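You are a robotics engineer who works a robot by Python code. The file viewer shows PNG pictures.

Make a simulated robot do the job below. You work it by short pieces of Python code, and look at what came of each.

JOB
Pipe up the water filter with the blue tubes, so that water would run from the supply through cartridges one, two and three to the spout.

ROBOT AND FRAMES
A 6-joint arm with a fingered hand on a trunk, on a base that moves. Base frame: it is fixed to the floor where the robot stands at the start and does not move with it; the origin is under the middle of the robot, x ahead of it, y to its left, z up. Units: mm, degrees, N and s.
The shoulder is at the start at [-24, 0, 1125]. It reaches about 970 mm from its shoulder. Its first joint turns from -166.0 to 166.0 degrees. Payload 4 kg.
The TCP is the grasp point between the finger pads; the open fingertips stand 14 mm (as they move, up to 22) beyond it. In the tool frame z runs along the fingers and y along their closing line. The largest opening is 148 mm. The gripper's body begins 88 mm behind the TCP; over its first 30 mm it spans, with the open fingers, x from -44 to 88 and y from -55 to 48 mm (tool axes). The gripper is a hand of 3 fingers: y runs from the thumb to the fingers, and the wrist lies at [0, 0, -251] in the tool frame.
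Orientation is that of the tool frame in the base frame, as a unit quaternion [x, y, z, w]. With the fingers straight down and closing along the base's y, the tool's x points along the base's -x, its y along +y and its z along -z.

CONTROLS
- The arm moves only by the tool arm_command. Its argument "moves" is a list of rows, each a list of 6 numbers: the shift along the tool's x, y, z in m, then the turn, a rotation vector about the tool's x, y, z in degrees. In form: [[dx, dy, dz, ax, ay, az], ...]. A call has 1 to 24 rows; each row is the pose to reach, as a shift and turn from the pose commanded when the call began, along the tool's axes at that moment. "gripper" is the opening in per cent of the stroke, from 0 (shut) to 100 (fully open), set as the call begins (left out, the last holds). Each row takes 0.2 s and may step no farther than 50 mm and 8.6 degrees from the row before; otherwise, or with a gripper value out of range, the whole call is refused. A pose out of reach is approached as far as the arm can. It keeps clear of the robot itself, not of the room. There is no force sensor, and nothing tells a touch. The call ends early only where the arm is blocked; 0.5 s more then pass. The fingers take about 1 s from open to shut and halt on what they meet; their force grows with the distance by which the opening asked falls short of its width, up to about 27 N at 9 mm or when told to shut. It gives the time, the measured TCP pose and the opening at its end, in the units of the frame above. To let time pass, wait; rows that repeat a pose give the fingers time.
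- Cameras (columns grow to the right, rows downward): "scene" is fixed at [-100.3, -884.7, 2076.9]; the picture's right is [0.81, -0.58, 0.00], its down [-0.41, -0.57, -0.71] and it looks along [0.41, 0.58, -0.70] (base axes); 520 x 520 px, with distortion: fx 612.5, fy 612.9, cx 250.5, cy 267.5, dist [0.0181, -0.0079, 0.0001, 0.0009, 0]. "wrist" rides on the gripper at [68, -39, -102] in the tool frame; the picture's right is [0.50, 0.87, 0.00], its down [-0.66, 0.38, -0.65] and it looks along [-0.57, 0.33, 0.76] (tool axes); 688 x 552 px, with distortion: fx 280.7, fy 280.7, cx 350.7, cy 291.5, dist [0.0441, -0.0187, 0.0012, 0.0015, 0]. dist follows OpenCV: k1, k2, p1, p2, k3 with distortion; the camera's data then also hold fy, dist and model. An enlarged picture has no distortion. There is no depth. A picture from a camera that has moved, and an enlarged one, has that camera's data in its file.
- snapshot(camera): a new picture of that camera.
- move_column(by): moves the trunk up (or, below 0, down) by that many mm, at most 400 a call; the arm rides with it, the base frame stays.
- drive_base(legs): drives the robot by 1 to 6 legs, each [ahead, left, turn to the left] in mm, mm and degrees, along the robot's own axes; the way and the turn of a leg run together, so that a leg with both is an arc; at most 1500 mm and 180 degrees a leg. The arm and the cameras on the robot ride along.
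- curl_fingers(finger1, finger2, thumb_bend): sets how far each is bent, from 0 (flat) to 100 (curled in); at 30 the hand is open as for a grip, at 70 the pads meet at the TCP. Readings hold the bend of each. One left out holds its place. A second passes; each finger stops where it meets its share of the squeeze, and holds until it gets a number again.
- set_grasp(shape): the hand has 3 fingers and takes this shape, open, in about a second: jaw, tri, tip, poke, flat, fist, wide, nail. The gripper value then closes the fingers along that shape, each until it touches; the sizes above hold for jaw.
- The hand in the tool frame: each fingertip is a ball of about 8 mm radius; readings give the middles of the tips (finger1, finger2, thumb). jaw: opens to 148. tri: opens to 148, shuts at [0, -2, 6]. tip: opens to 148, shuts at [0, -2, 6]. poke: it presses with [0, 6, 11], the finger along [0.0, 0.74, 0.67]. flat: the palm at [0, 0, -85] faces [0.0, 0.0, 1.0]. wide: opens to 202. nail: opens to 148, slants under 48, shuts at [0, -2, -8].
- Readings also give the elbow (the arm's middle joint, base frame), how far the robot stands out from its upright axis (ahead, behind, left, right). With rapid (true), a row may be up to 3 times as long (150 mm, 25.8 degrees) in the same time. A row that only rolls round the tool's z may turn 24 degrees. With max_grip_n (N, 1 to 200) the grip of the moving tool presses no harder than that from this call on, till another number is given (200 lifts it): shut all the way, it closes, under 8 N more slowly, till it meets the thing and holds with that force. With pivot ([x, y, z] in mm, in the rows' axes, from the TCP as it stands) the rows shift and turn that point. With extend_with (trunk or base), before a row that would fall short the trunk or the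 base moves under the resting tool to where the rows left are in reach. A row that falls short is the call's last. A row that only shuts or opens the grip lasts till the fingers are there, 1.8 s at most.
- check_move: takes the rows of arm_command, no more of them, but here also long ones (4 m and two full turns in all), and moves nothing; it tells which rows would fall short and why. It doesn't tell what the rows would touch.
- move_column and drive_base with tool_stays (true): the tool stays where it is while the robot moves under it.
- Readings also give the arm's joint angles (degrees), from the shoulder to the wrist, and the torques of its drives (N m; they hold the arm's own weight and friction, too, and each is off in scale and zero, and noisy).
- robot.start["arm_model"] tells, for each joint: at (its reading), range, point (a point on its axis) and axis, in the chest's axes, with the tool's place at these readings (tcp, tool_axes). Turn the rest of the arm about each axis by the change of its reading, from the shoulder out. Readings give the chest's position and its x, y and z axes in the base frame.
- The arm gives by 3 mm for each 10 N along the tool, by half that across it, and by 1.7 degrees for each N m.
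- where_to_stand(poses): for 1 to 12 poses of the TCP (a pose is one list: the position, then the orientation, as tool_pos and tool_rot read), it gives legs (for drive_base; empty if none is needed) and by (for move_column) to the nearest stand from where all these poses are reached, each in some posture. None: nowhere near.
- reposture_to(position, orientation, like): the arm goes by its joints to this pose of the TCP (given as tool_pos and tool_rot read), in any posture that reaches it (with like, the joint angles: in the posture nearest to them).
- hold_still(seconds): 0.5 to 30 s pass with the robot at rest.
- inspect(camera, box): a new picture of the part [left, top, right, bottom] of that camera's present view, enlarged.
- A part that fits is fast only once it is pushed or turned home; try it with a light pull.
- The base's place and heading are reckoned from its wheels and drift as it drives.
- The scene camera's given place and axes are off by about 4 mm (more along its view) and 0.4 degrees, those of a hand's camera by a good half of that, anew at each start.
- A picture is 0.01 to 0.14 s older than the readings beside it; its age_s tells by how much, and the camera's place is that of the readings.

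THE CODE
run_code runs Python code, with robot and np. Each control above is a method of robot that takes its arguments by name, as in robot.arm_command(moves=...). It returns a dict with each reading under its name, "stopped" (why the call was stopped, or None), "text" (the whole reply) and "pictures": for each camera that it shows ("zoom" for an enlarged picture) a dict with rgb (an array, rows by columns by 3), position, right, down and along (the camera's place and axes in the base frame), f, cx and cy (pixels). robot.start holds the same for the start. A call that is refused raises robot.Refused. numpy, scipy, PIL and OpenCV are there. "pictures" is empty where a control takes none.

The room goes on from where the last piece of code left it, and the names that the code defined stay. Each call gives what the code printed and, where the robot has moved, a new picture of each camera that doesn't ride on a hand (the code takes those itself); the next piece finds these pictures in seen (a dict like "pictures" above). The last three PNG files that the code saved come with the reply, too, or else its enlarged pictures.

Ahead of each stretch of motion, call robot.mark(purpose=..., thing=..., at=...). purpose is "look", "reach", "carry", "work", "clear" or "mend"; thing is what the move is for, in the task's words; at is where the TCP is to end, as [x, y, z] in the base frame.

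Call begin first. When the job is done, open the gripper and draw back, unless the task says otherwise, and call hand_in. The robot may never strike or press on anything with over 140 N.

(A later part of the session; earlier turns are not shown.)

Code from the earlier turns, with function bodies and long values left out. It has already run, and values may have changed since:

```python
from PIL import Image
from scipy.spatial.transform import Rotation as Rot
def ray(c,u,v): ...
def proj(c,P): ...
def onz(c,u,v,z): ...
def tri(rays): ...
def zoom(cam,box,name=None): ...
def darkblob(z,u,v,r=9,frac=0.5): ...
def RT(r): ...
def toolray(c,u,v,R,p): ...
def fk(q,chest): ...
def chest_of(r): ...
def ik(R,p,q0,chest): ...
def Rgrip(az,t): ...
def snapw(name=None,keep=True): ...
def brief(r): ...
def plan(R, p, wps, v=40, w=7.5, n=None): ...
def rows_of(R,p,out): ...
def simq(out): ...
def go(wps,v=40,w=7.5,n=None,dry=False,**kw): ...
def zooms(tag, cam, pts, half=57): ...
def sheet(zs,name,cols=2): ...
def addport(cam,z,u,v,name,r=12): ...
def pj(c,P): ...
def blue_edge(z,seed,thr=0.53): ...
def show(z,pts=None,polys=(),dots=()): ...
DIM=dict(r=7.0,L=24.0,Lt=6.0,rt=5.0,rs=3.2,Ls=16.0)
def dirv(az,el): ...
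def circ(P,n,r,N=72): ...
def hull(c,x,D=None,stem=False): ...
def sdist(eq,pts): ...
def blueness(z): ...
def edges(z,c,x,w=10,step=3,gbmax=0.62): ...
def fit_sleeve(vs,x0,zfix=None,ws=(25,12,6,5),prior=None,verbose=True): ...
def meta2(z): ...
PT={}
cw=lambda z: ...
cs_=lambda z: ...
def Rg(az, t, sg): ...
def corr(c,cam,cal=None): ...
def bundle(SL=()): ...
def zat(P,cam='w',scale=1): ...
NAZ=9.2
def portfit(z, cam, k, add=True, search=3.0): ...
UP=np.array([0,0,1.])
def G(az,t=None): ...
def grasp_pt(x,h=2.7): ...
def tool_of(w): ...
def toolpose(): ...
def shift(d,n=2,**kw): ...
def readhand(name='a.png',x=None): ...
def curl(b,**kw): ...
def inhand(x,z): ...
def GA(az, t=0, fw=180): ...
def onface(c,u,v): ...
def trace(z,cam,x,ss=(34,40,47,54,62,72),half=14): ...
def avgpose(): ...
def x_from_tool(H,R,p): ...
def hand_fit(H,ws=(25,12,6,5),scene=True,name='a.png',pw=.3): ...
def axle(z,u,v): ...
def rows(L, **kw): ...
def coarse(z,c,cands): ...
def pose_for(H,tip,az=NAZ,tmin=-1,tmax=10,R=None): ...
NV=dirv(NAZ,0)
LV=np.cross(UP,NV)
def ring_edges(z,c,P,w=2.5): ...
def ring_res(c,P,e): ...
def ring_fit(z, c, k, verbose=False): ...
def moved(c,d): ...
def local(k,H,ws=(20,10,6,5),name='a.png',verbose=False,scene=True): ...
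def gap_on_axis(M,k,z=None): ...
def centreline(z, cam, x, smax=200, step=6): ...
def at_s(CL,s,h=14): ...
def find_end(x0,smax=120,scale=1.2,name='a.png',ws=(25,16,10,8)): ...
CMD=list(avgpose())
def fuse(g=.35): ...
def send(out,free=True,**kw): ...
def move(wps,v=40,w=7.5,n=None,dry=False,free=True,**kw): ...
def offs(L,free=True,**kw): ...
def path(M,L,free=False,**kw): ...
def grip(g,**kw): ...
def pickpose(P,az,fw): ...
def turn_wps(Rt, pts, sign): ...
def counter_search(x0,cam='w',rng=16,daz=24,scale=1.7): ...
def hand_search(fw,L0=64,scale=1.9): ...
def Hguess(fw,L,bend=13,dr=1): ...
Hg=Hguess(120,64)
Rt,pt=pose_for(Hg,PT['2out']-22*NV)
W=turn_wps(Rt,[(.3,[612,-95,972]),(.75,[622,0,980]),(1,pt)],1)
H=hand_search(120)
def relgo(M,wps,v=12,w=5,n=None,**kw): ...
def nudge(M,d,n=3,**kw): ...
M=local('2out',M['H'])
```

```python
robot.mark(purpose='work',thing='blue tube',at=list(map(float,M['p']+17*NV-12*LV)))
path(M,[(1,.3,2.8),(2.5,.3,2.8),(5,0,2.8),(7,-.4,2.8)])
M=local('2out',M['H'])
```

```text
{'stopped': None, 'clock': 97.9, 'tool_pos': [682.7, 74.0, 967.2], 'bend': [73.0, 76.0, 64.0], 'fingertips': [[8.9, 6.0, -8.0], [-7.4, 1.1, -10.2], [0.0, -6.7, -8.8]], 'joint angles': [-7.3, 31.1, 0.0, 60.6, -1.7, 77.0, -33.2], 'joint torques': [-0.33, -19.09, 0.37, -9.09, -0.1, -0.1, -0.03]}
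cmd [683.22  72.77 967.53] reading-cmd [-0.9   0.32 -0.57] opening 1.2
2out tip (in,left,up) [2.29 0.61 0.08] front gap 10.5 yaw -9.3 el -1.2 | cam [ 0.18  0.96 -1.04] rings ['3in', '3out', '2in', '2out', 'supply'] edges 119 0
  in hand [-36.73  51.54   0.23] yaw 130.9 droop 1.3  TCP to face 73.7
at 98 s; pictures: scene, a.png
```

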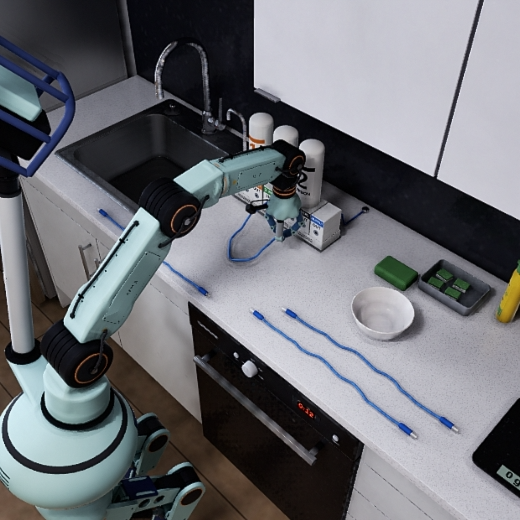

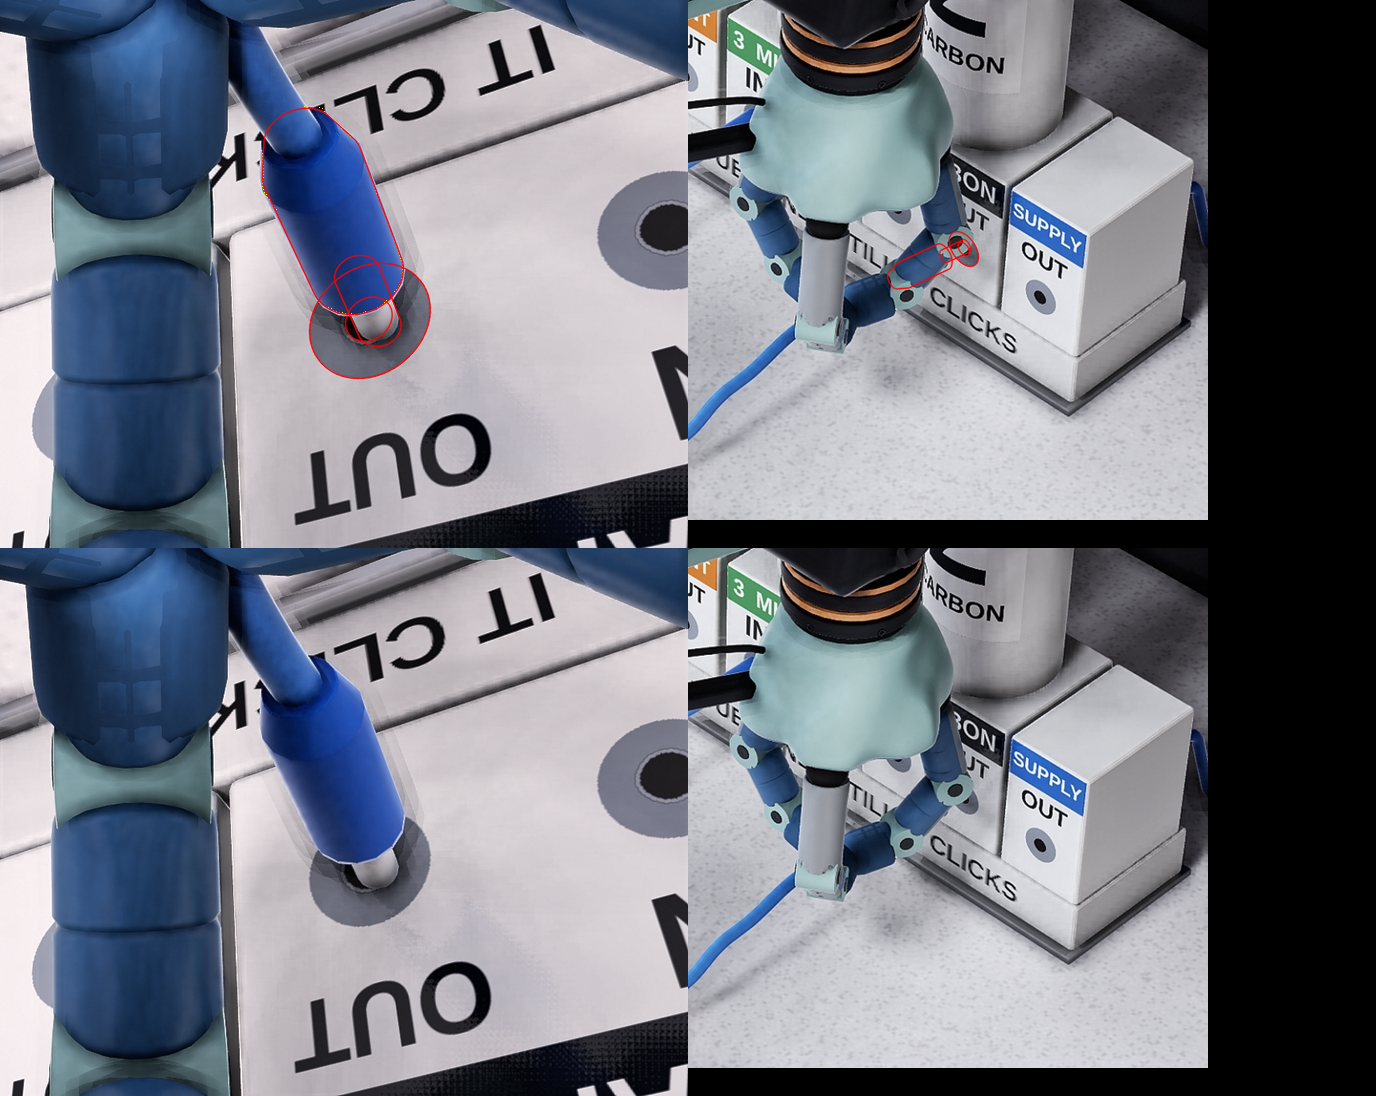

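```python
z=zat(PT['2out'],scale=.35);Image.fromarray(z['rgb']).save('a.png');print(z['f'])
```

```text
4059.5
at 98 s; pictures: a.png
```

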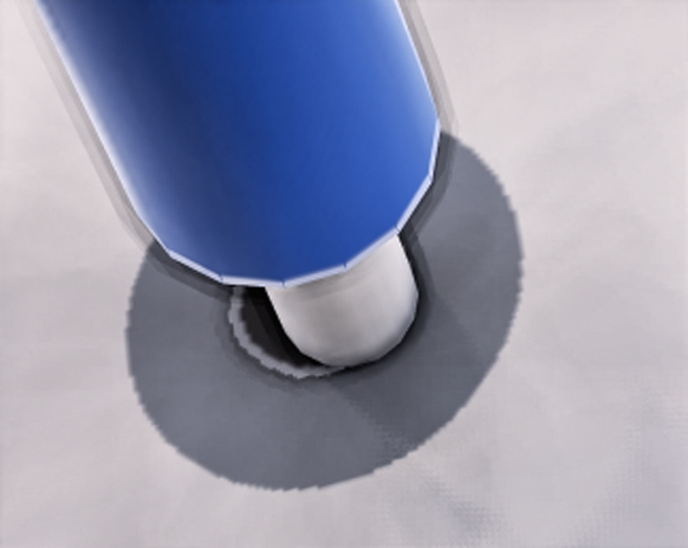

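```python
DIM['Ls']=12.0
path(M,[(-.3,-1.6,-.2),(.3,-2,-.2),(1.8,-2.2,-.2),(3.3,-2.6,-.2)])
M=local('2out',M['H'],name='b.png')
z=zat(PT['2out'],scale=.35);Image.fromarray(z['rgb']).save('a.png')
```

```text
{'stopped': None, 'clock': 99.1, 'tool_pos': [686.5, 69.4, 966.8], 'bend': [73.0, 76.0, 63.0], 'fingertips': [[8.9, 6.0, -8.0], [-7.4, 1.1, -10.2], [-0.3, -8.6, -8.7]], 'joint angles': [-7.0, 32.1, 0.0, 58.9, -1.6, 77.8, -33.5], 'joint torques': [-1.07, -19.55, 0.05, -10.65, -0.15, -1.33, 0.07]}
cmd [686.89  70.73 967.33] reading-cmd [-0.75 -1.36 -0.88] opening 1.2
2out tip (in,left,up) [ 3.82 -0.43 -0.91] front gap 8.0 yaw -9.1 el -3.2 | cam [ 0.62  1.14 -1.34] rings ['3out', '2in', '2out'] edges 119 0
  in hand [-34.32  51.47  -0.07] yaw 130.7 droop 3.4  TCP to face 69.8
at 99 s; pictures: scene, b.png, a.png
```

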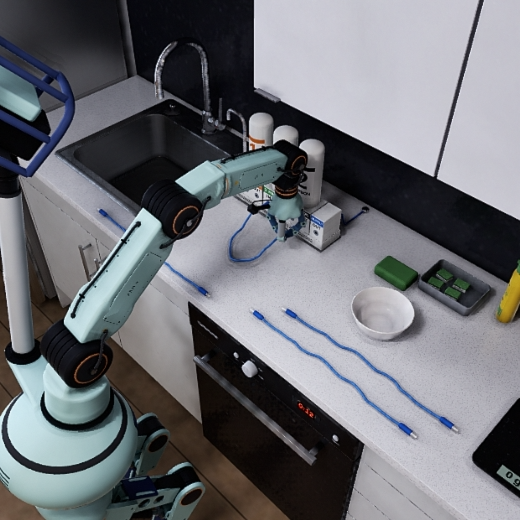

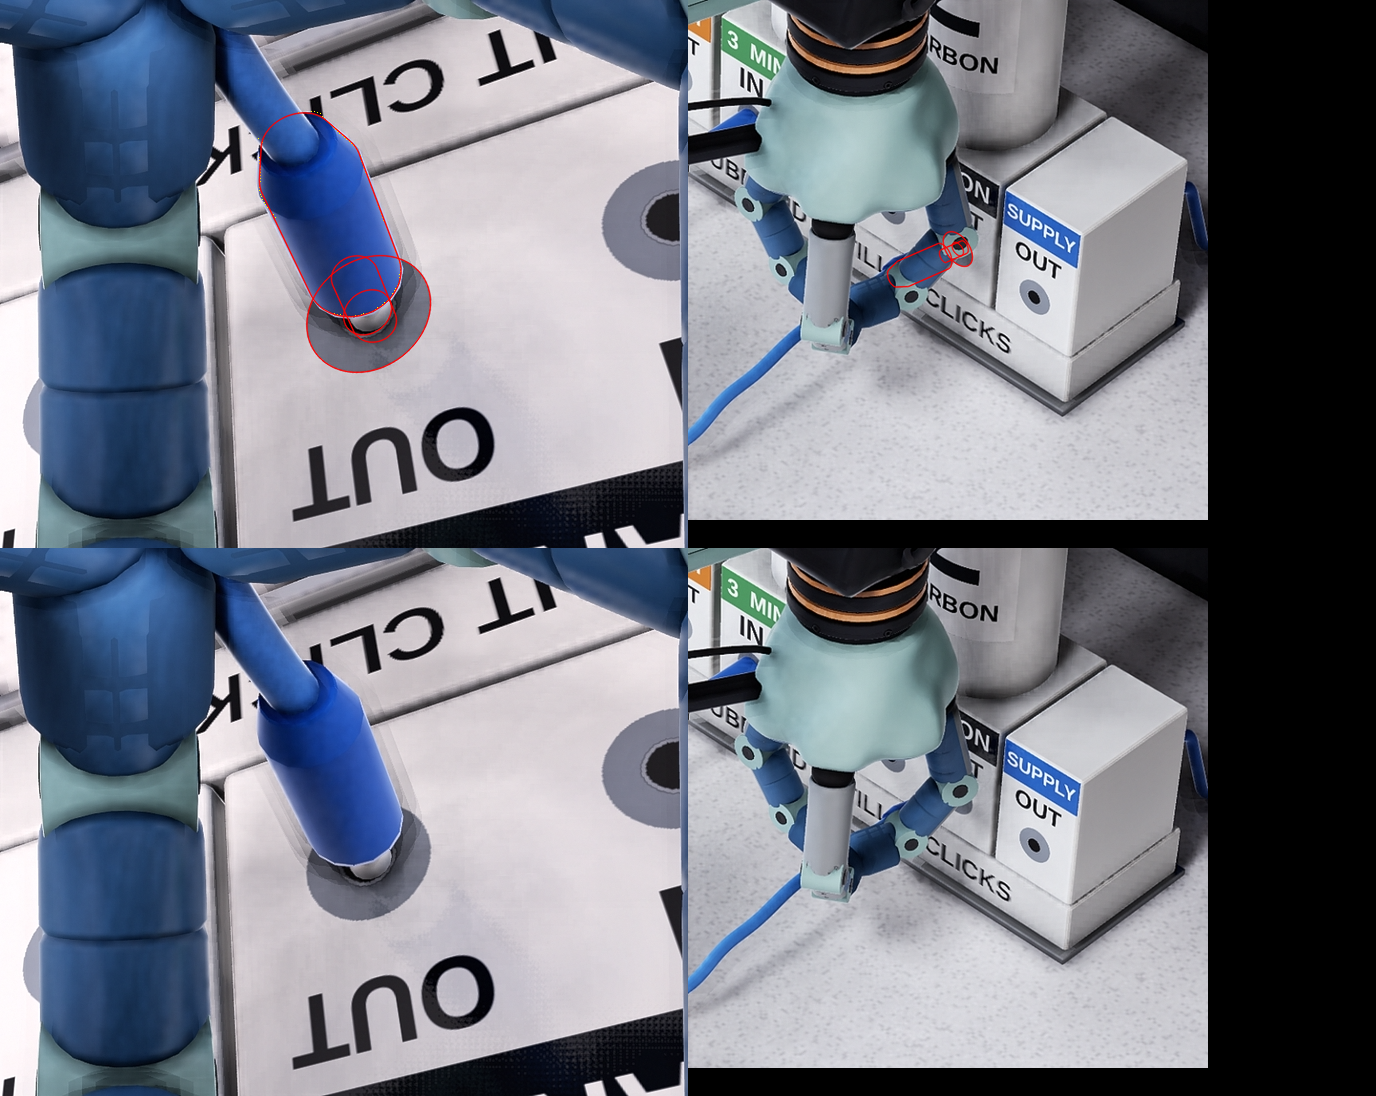

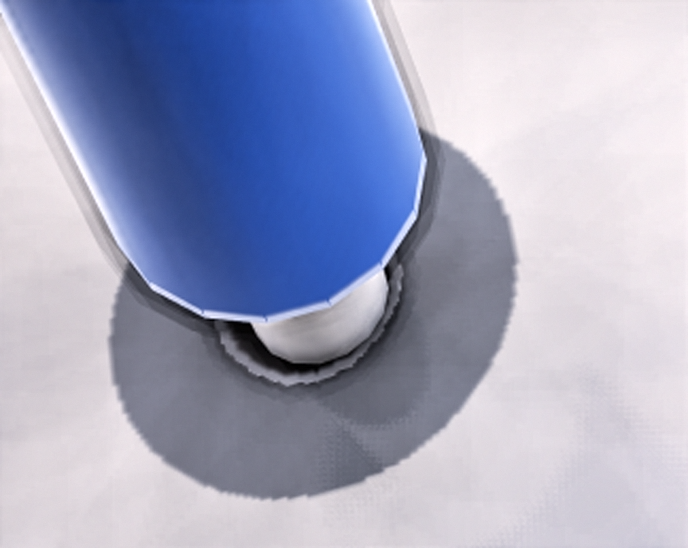

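```python
def gpt(fw): return 3.5*dirv({180:270,120:30}[fw],0)+[0,0,-1.5]
def grip_off(M,k,fw):
    g=M['p']+M['R']@gpt(fw)-PT[k];return np.array([g@NV,g@LV,g[2]])
def straighten(M,k,fw,din,dyaw=0,n=5,frac=1.0):
    o=grip_off(M,k,fw);print('grip off axis',o);g=M['p']+M['R']@gpt(fw);R,p=CMD;out=[]
    for i in range(n):
        f=(i+1)/n;Rn=Rot.from_rotvec([0,0,np.radians(dyaw*f)]).as_matrix()@M['R'];gn=g+f*(din*NV-frac*o[1]*LV-frac*o[2]*UP);pn=gn-Rn@gpt(fw)
        out.append((R@M['R'].T@Rn,p+R@M['R'].T@(pn-M['p'])))
    return send(out,False)
straighten(M,'2out',120,2.0,dyaw=-8,frac=1.05)
Hn=(M['H'][0],M['H'][1]);Rz=Rot.from_rotvec([0,0,np.radians(-15)]).as_matrix();Hn=(Rz@Hn[0],Rz@Hn[1])
M=local('2out',hand_search(120,62),ws=(40,20,10,6,5));print(grip_off(M,'2out',120))
```

```text
grip off axis [-69.94   7.18   1.03]
{'stopped': None, 'clock': 100.5, 'tool_pos': [687.9, 64.4, 965.3], 'bend': [73.0, 76.0, 63.0], 'fingertips': [[8.9, 6.0, -8.0], [-7.3, -0.3, -9.8], [-0.3, -8.6, -8.7]], 'joint angles': [-6.3, 32.5, 0.0, 58.2, -1.5, 78.1, -26.2], 'joint torques': [0.18, -20.08, 0.32, -10.9, -0.07, -1.36, -0.01]}
cmd [689.59  63.54 966.25] reading-cmd [-1.7   0.21 -0.82] opening 1.2
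coarse 0.44
2out tip (in,left,up) [ 4.35 -0.09 -0.33] front gap 7.6 yaw 6.3 el -3.5 | cam [ 0.64  1.25 -1.04] rings ['3out', '2out', 'supply'] edges 147 0
  in hand [-23.31  56.61  -1.22] yaw 107.4 droop 3.3  TCP to face 68.8
[-68.37   0.73   0.77]
at 101 s; pictures: scene, a.png
```

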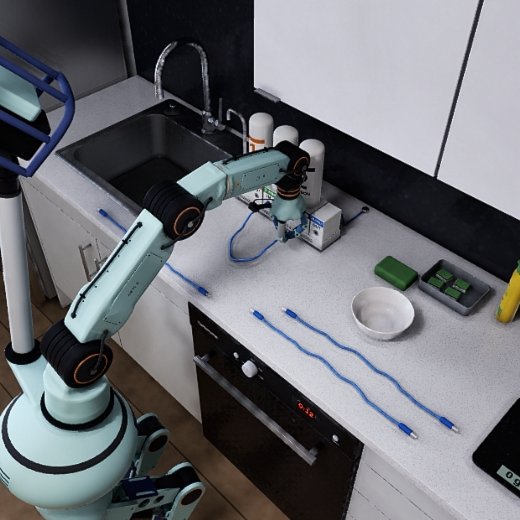

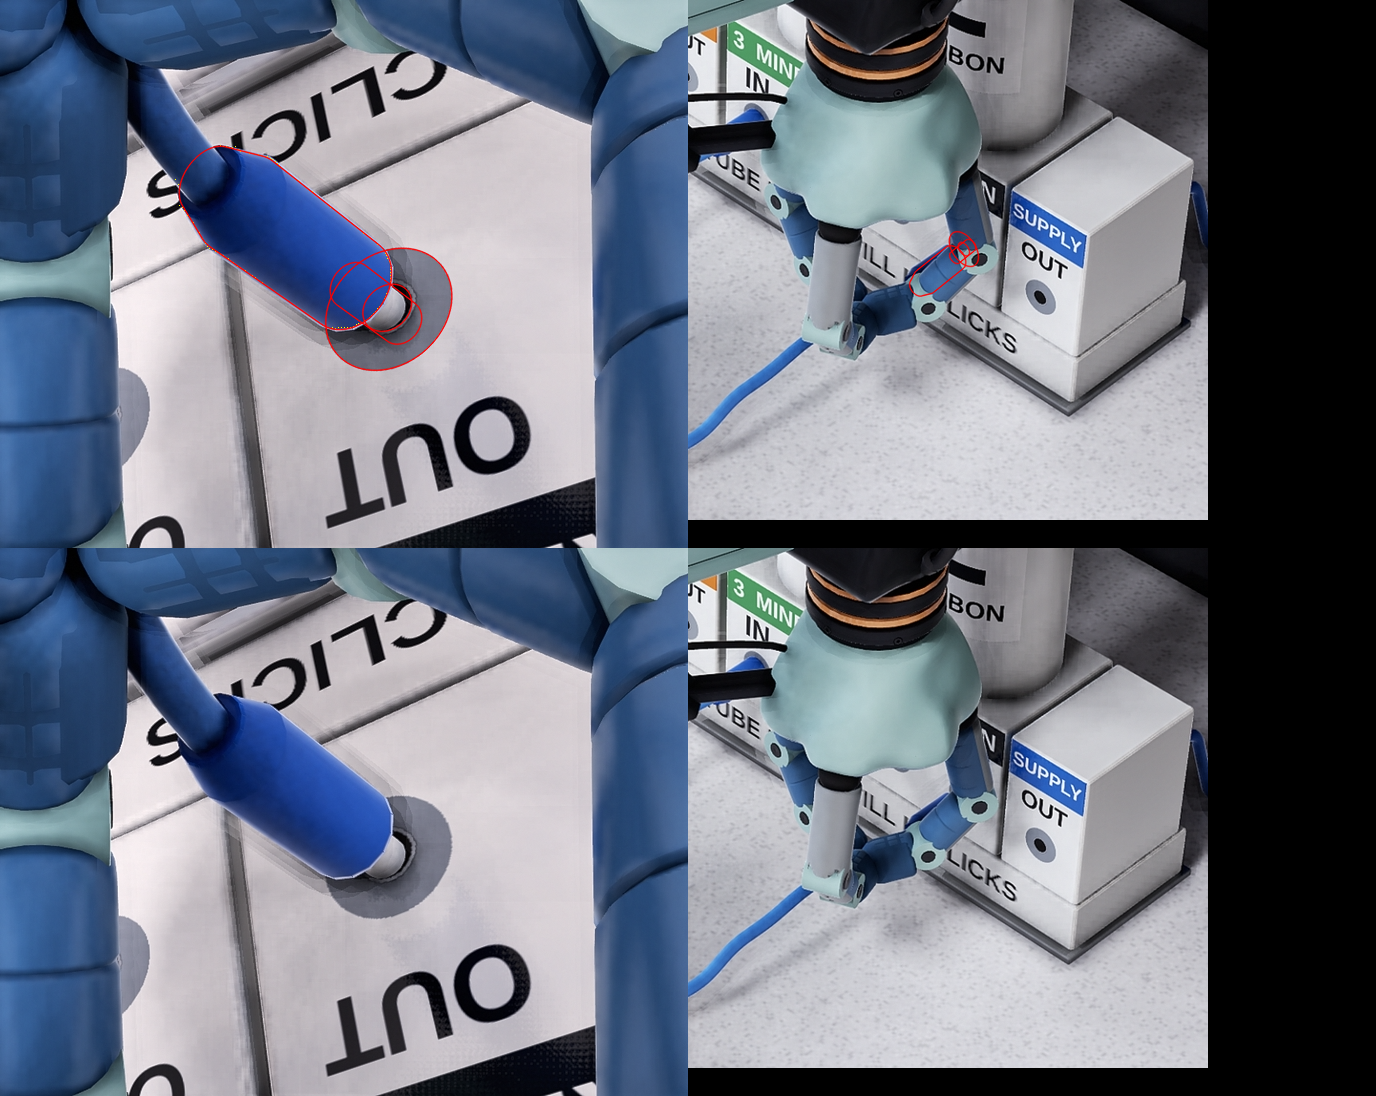

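```python
path(M,[(-1.5,0,0),(-2.8,0,0)])
M=local('2out',M['H'],ws=(40,20,10,6,5));print(grip_off(M,'2out',120))
```

```text
{'stopped': None, 'clock': 101.2, 'tool_pos': [686.8, 63.9, 968.4], 'bend': [73.0, 76.0, 63.0], 'fingertips': [[8.9, 6.0, -8.0], [-7.3, -0.3, -9.8], [-0.3, -8.6, -8.7]], 'joint angles': [-6.3, 32.0, 0.0, 59.1, -1.5, 77.8, -26.2], 'joint torques': [0.06, -18.86, -0.07, -9.87, 0.02, -0.06, -0.08]}
cmd [686.82  63.09 966.25] reading-cmd [-0.74  0.35  0.62] opening 1.4
2out tip (in,left,up) [ 4.43 -0.09 -0.35] front gap 7.5 yaw 4.4 el -0.9 | cam [ 1.12  1.15 -0.18] rings ['3out', '2out', 'supply'] edges 153 0
  in hand [-23.81  58.54   0.23] yaw 109.3 droop 1.0  TCP to face 70.7
[-70.33   0.78   1.51]
at 101 s; pictures: scene, a.png
```

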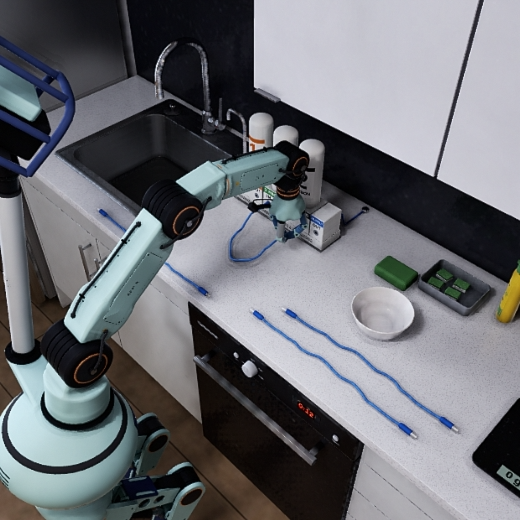

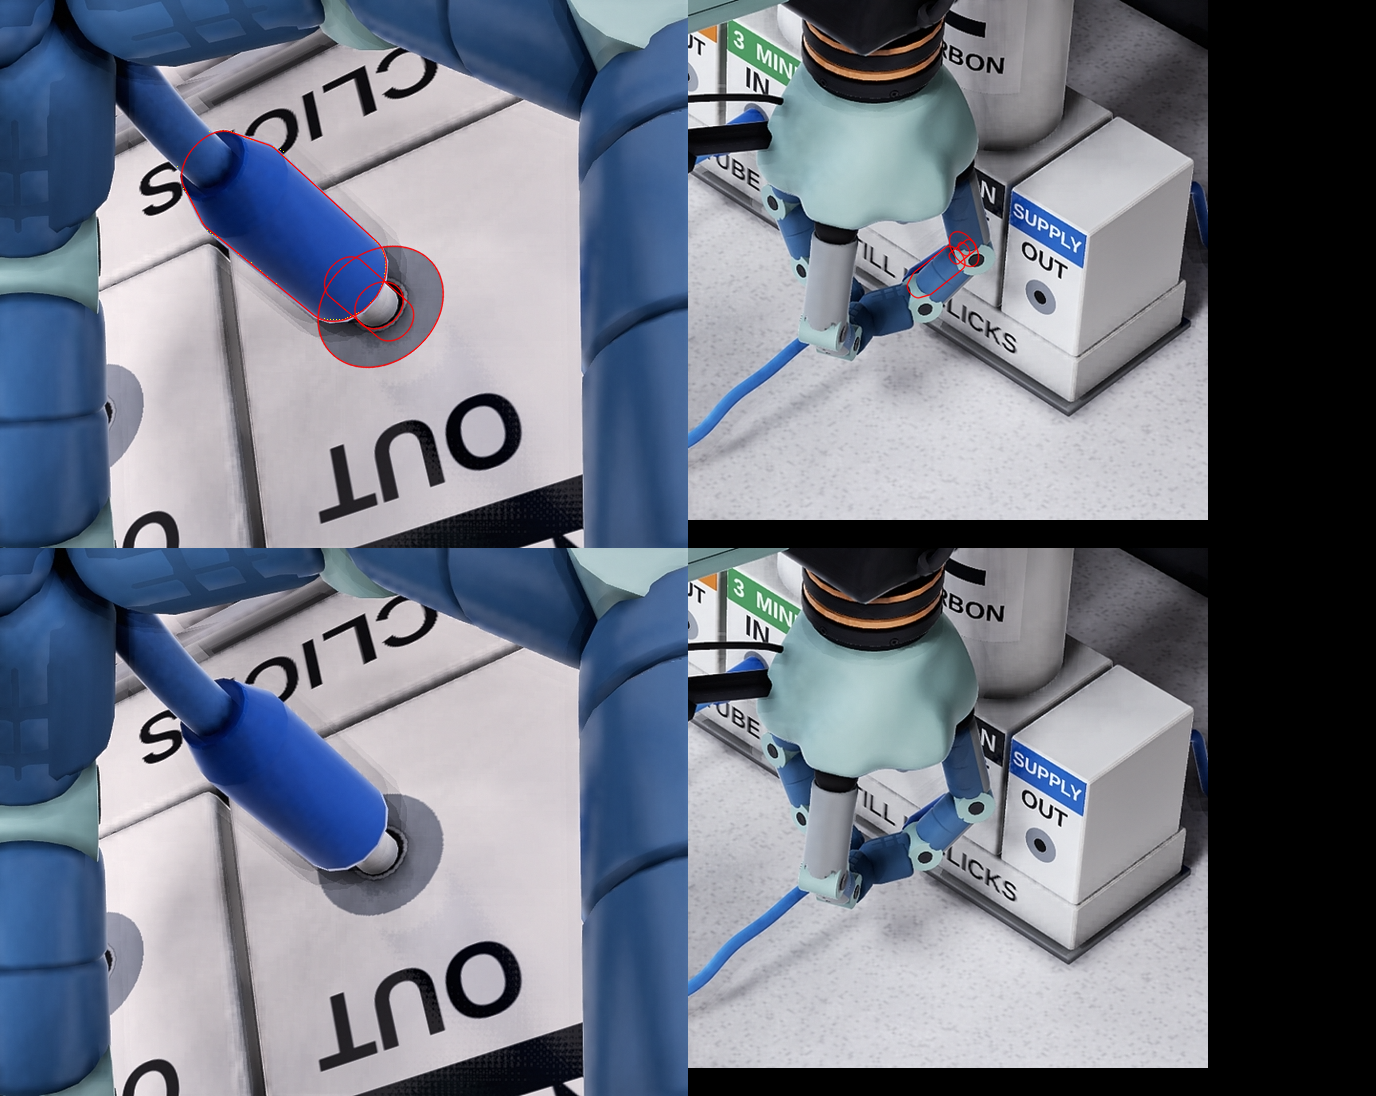

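```python
path(M,[(0,2,-.4),(0,4.2,-.8),(.3,4.2,-.8),(1.5,4.2,-.8),(3,4.2,-.8)])
M=local('2out',M['H'],ws=(40,20,10,6,5));print(grip_off(M,'2out',120))
```

```text
{'stopped': None, 'clock': 102.6, 'tool_pos': [688.3, 67.1, 968.0], 'bend': [73.0, 76.0, 63.0], 'fingertips': [[8.9, 6.0, -8.0], [-7.3, -0.3, -9.8], [-0.3, -8.6, -8.7]], 'joint angles': [-6.7, 32.6, 0.0, 57.9, -1.5, 78.4, -25.9], 'joint torques': [-0.28, -18.04, 0.02, -9.91, -0.19, -1.43, 0.12]}
cmd [689.11  67.72 965.45] reading-cmd [-0.76 -0.94  1.76] opening 1.4
2out tip (in,left,up) [ 4.59 -0.13 -0.41] front gap 7.3 yaw 5.4 el -3.1 | cam [ 0.01  1.2  -1.02] rings ['3out', '2out'] edges 149 0
  in hand [-26.13  55.22  -0.12] yaw 108.2 droop 3.1  TCP to face 68.4
[-68.01   4.05   1.6 ]
at 103 s; pictures: scene, a.png
```

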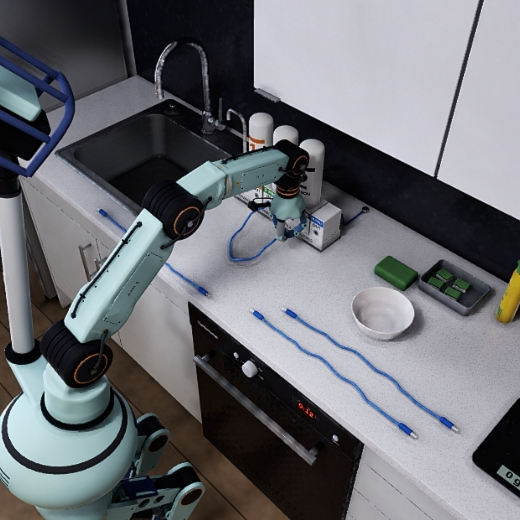

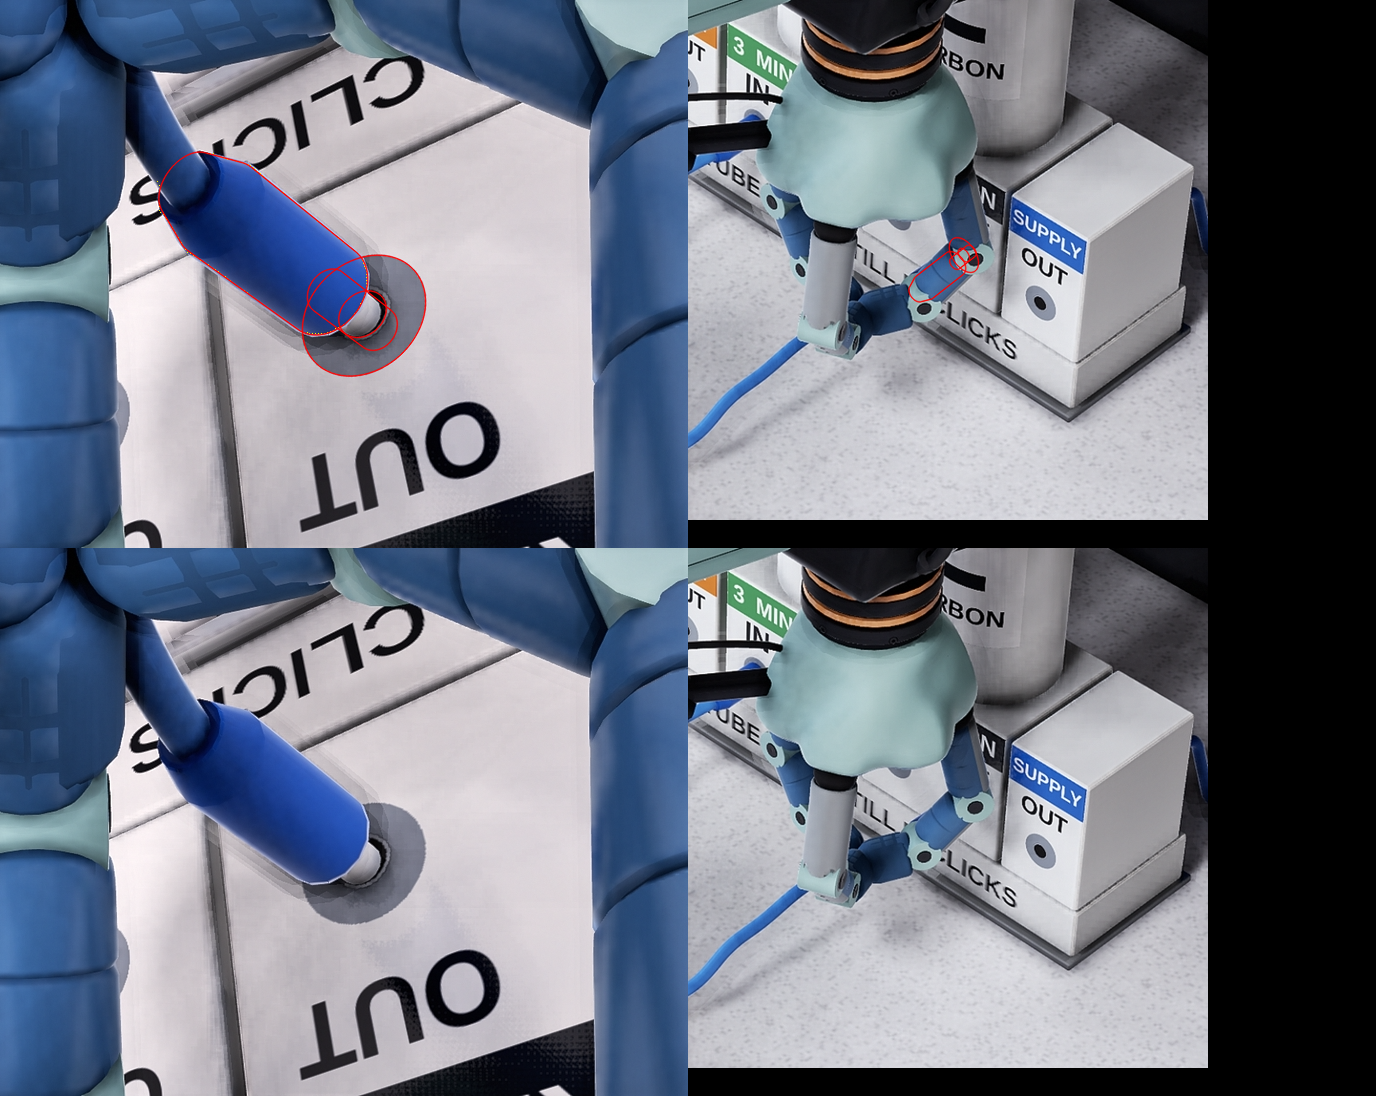

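```python
path(M,[(-1.8,0,0),(-3,1,-.5),(-3,3,-1.8)])
M=local('2out',M['H'],ws=(40,20,10,6,5));print(grip_off(M,'2out',120))
```

```text
{'stopped': None, 'clock': 103.7, 'tool_pos': [685.3, 72.2, 963.6], 'bend': [73.0, 76.0, 63.0], 'fingertips': [[8.9, 6.0, -8.0], [-7.3, -0.3, -9.8], [-0.3, -8.6, -8.7]], 'joint angles': [-7.1, 32.2, 0.0, 59.3, -1.7, 77.4, -25.4], 'joint torques': [-0.59, -19.14, 0.11, -9.33, -0.22, -0.5, -0.01]}
cmd [685.67  70.2  963.65] reading-cmd [ 0.49  1.66 -0.63] opening 1.3
2out tip (in,left,up) [ 4.49 -0.15 -0.48] front gap 7.5 yaw -1.5 el 0.6 | cam [-0.71 -0.08 -0.51] rings ['3out', '2out'] edges 156 0
  in hand [-28.92  55.53  -2.86] yaw 115.1 droop -0.7  TCP to face 70.0
[-69.58   7.91  -1.83]
at 104 s; pictures: scene, a.png
```

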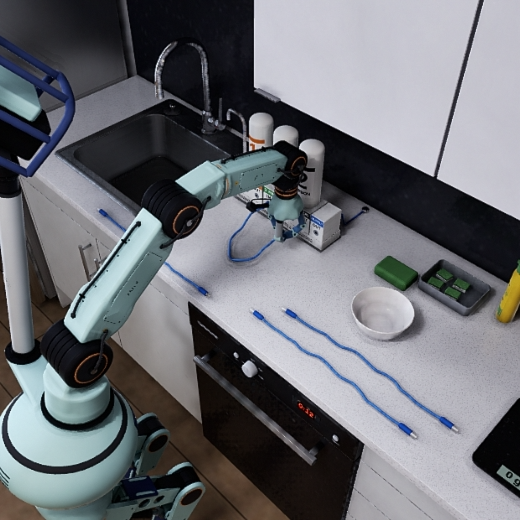

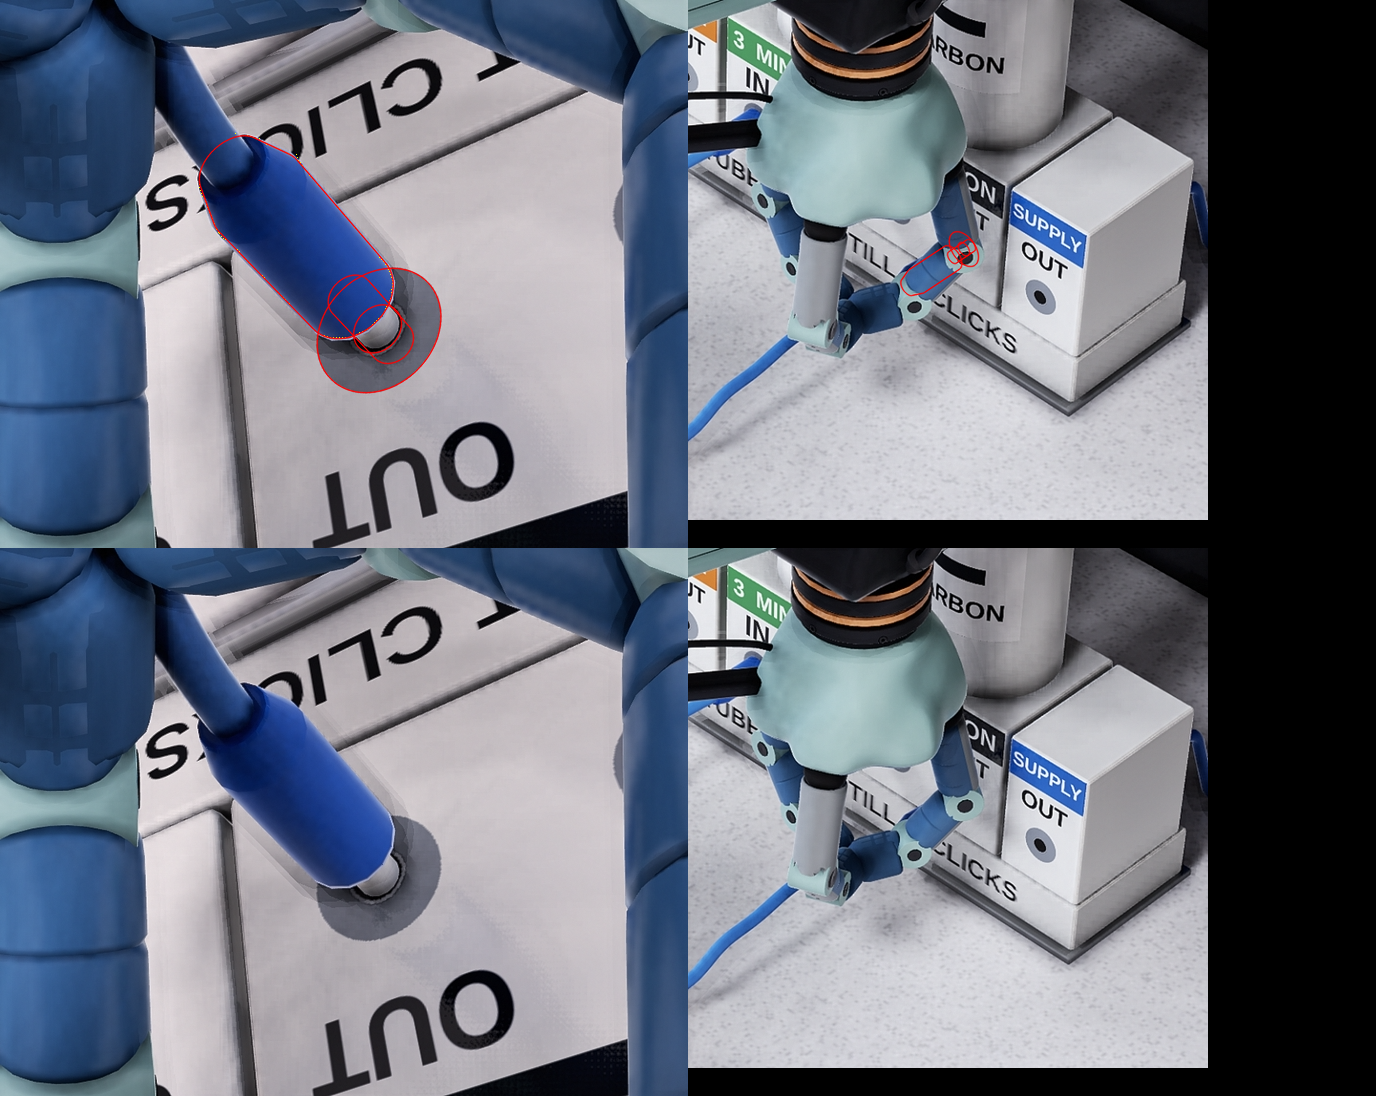

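```python
path(M,[(1.5,0,0),(3,0,0),(4.5,0,0)])
M=local('2out',M['H'],ws=(40,20,10,6,5));print(grip_off(M,'2out',120))
```

```text
{'stopped': None, 'clock': 104.6, 'tool_pos': [687.8, 70.9, 963.7], 'bend': [73.0, 76.0, 63.0], 'fingertips': [[8.2, 5.6, -7.2], [-7.3, -0.3, -9.8], [-0.3, -8.6, -8.7]], 'joint angles': [-7.0, 32.8, 0.0, 58.1, -1.6, 78.0, -25.4], 'joint torques': [-1.12, -19.86, 0.22, -11.21, 0.42, -1.35, -0.02]}
cmd [690.11  70.92 963.65] reading-cmd [-1.35  0.33  0.58] opening 1.3
2out tip (in,left,up) [ 4.94 -0.08 -0.38] front gap 7.0 yaw 4.7 el 0.0 | cam [-0.92 -0.24 -1.69] rings ['3out', '2out'] edges 165 0
  in hand [-28.83  53.5   -1.94] yaw 108.9 droop -0.2  TCP to face 67.6
[-67.19   7.46  -0.75]
at 105 s; pictures: scene, a.png
```

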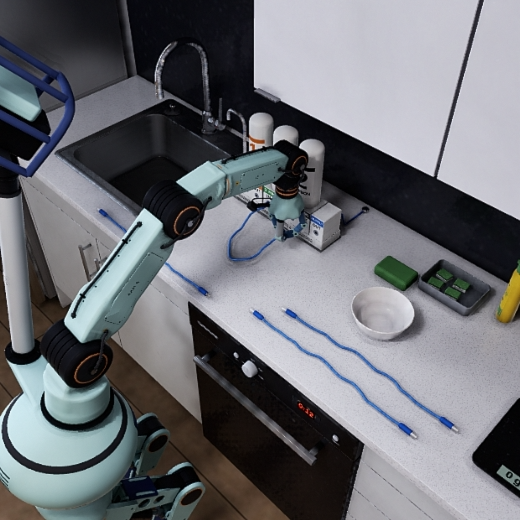

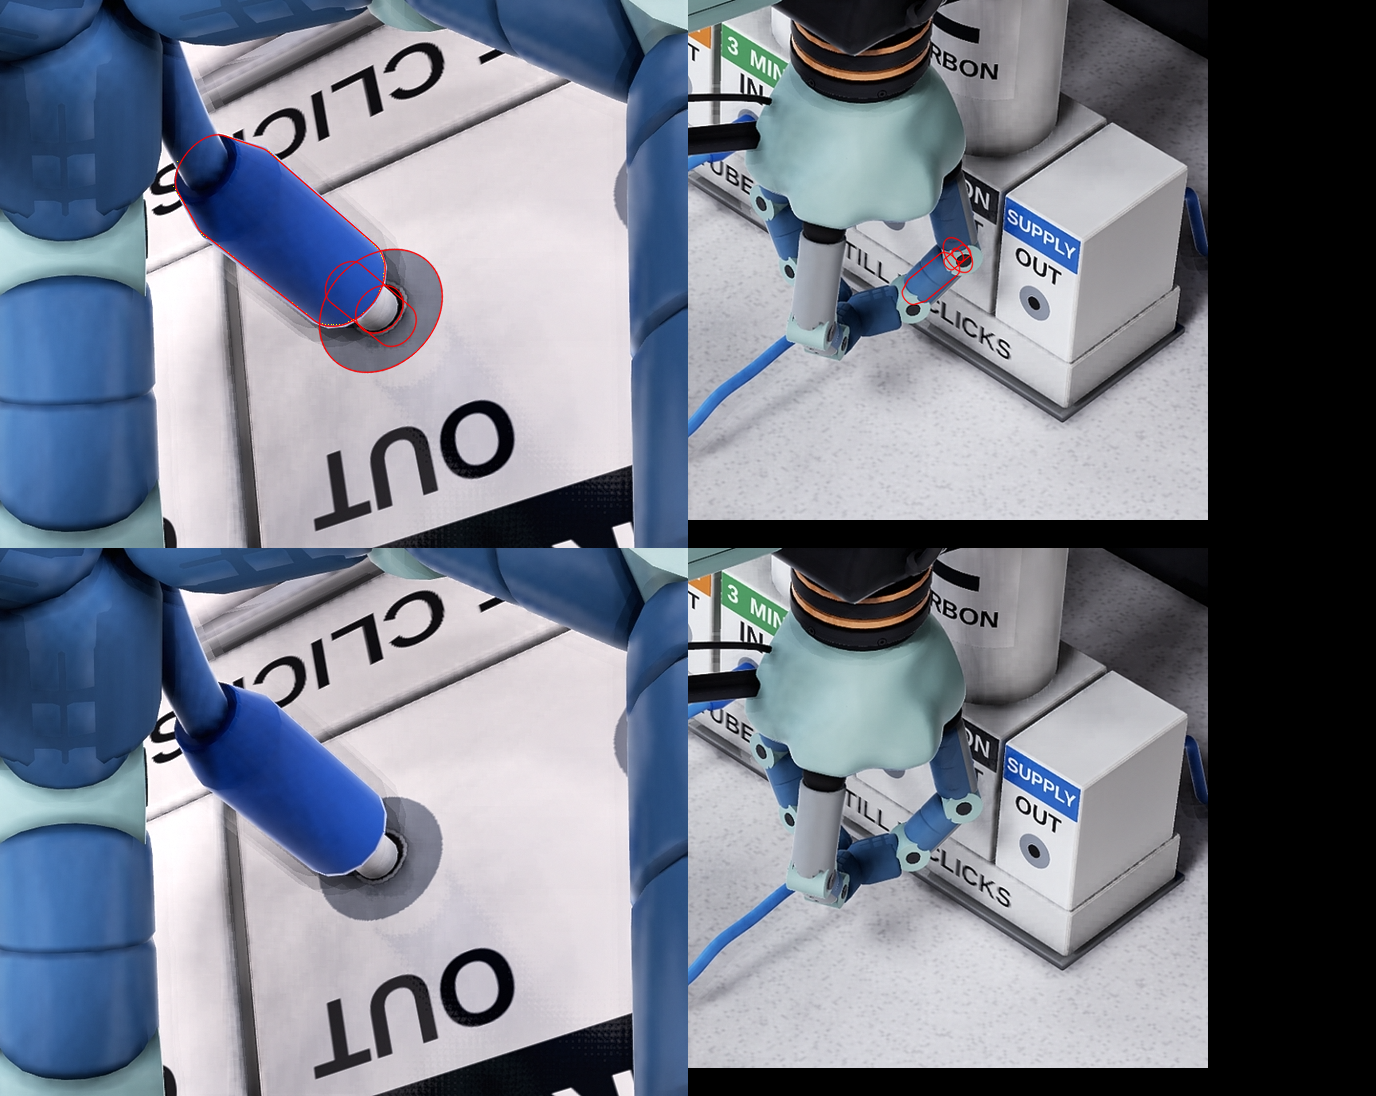

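```python
robot.mark(purpose='mend',thing='blue tube',at=list(map(float,PT['2out']-50*NV)))
path(M,[(-2.5,-1,0),(-4.5,-2.5,0)])
R,p=CMD;Mp=M['p']-2.6*NV-2.5*LV   # where the hand now stands, by the local measure
Rn=GA(NAZ,14,100);pn=PT['2out']-52*NV+7*UP-Rn@np.array([1.5,1,-2.5])
out=plan(M['R'],Mp,[(M['R'],Mp+UP*5),(Rn,pn)],10,5)
send([(R,p.copy())]*2+[(R@M['R'].T@a,p+R@M['R'].T@(b-Mp)) for a,b in out],False,gripper=15)
def Hfrom(x):
    R,p=toolpose();return R.T@(x[:3]-p),R.T@dirv(x[3],x[4])
w=zoom('wrist',[250,180,500,380],'b.png')
M=local('2out',Hfrom(np.r_[PT['2out']-7*NV,NAZ-2,2]),ws=(40,20,10,6,5))
```

```text
{'stopped': None, 'clock': 105.4, 'tool_pos': [685.7, 70.1, 963.6], 'bend': [73.0, 76.0, 63.0], 'fingertips': [[8.2, 5.6, -7.2], [-7.3, -0.3, -9.8], [-0.3, -8.6, -8.7]], 'joint angles': [-6.8, 32.1, 0.0, 59.3, -1.6, 77.4, -25.6], 'joint torques': [-0.1, -19.21, 0.26, -9.55, -0.08, -0.15, -0.06]}
cmd [686.07  67.73 963.65] reading-cmd [-0.74  1.66 -0.26] opening 0.8
{'stopped': None, 'clock': 108.2, 'tool_pos': [705.8, 70.0, 970.6], 'bend': [69.0, 69.0, 58.0], 'fingertips': [[17.2, 8.8, -7.9], [-15.7, 9.9, -7.7], [-0.8, -19.0, -7.9]], 'joint angles': [-6.3, 24.6, 0.0, 72.8, -0.8, 57.8, -12.7], 'joint torques': [-0.36, -17.38, 0.57, -9.69, -0.25, -0.26, -0.08]}
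cmd [704.42  67.56 970.32] reading-cmd [ 1.49  1.55 -0.38] opening 22.0
2out tip (in,left,up) [3.31 0.42 0.34] front gap 8.4 yaw 6.6 el 10.2 | cam [-0.46  0.47 -0.24] rings ['3out', '2out'] edges 127 0
  in hand [-6.81 39.75 15.6 ] yaw 93.6 droop 3.5  TCP to face 51.3
at 108 s; pictures: scene, b.png, a.png
```

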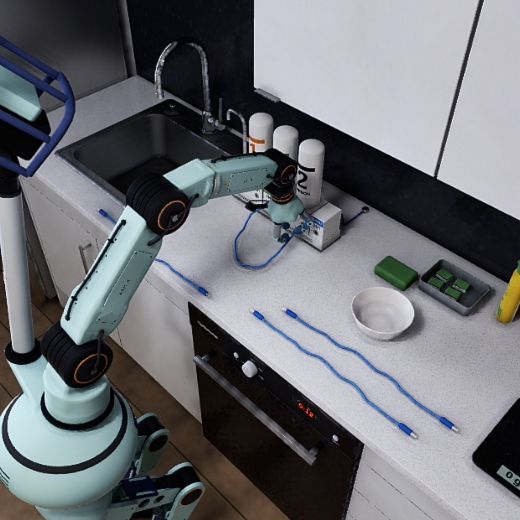

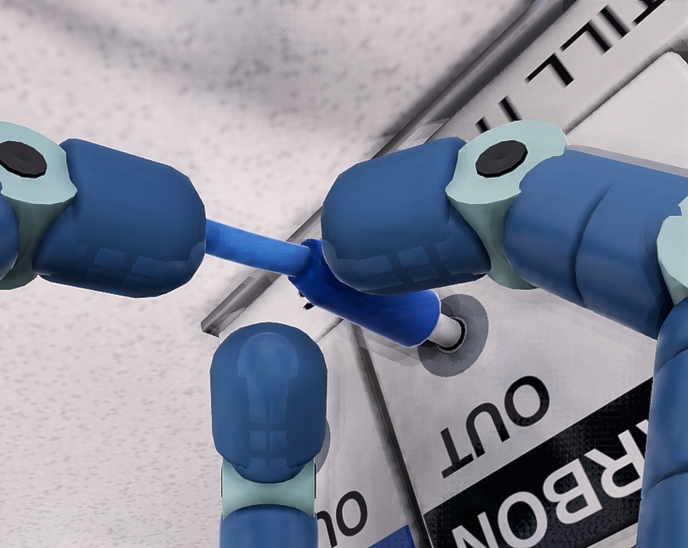

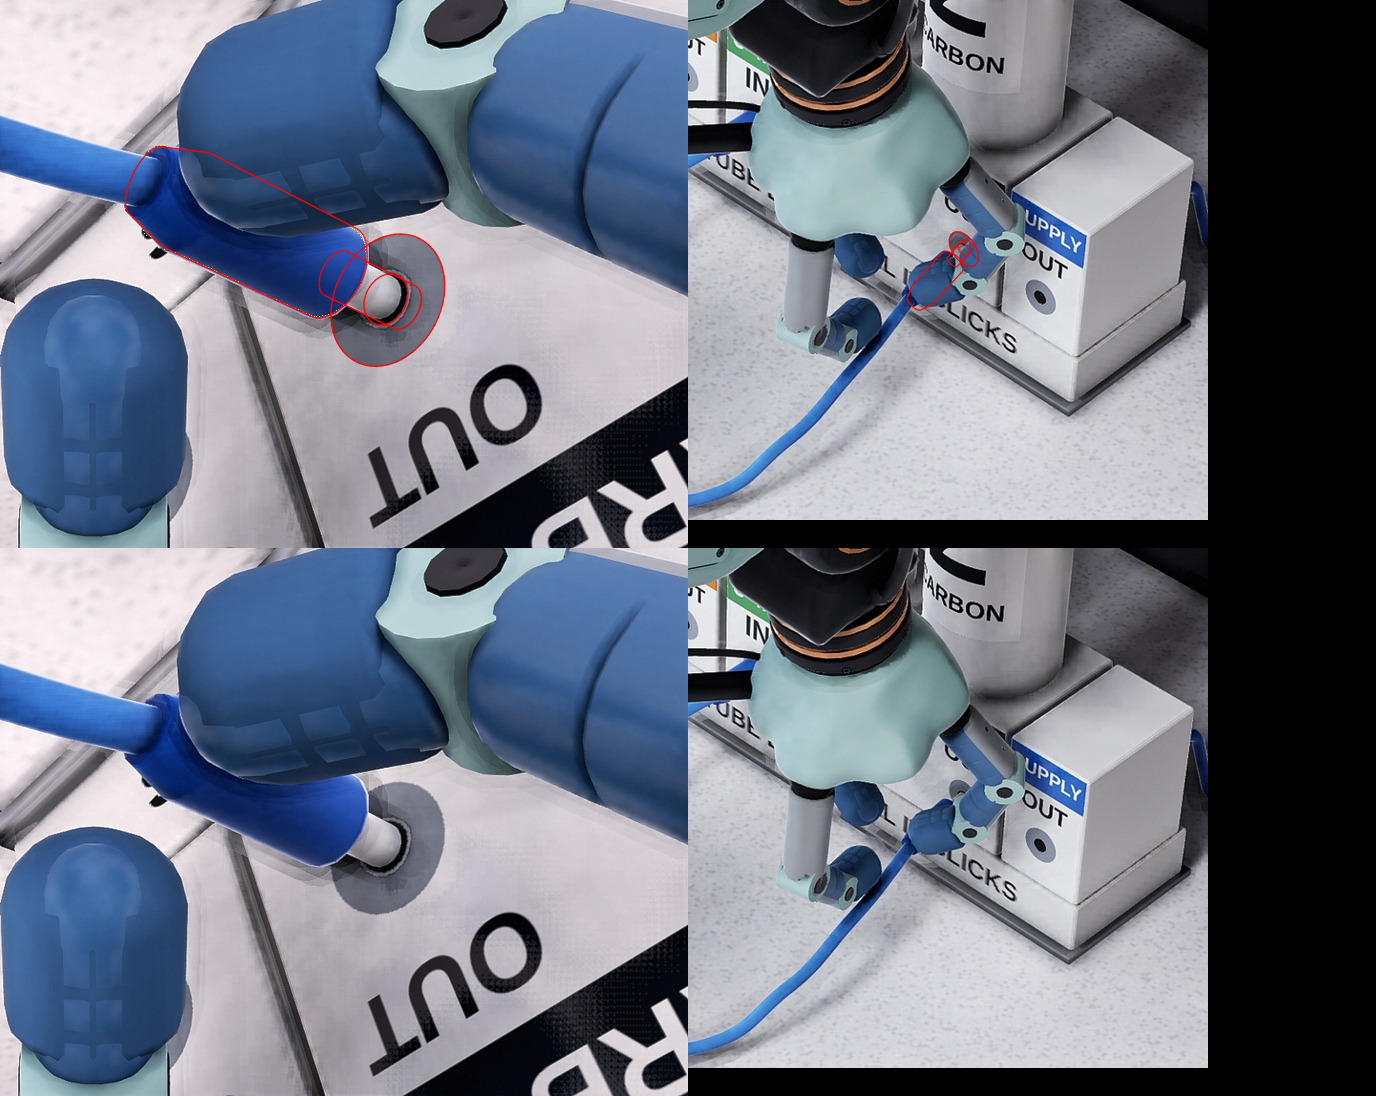

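```python
x=M['x'];n=dirv(x[3],x[4]);P=x[:3]-46*n-0.5*UP
Rn=GA(x[3],12,117);pn=P-Rn@(4*dirv(30,0)+[0,0,-2.5])
print('TCP to face',(PT['2out']-pn)@NV)
relgo(M,[(Rn,pn+10*UP),(Rn,pn)],v=6,w=6)
w=zoom('wrist',[250,180,500,380],'b.png')
M=local('2out',Hfrom(x),ws=(40,20,10,6,5))
```

```text
TCP to face 52.62847144365316
{'stopped': None, 'clock': 110.1, 'tool_pos': [707.0, 57.6, 953.4], 'bend': [69.0, 69.0, 58.0], 'fingertips': [[17.2, 8.8, -7.9], [-15.7, 9.9, -7.7], [-0.8, -19.0, -7.9]], 'joint angles': [-4.5, 26.3, 0.0, 72.2, 1.7, 58.3, -39.3], 'joint torques': [-0.21, -17.86, 0.31, -8.96, -0.12, -0.36, 0.02]}
cmd [704.62  58.63 953.64] reading-cmd [ 2.3  -0.64 -0.05] opening 22.0
2out tip (in,left,up) [1.96 0.   0.33] front gap 9.9 yaw 3.9 el 6.9 | cam [-0.62  0.48 -0.49] rings ['3out', '2in', '2out', 'supply'] edges 140 45
  in hand [-15.56  42.46  -1.64] yaw 119.9 droop 5.2  TCP to face 52.5
at 110 s; pictures: scene, b.png, a.png
```

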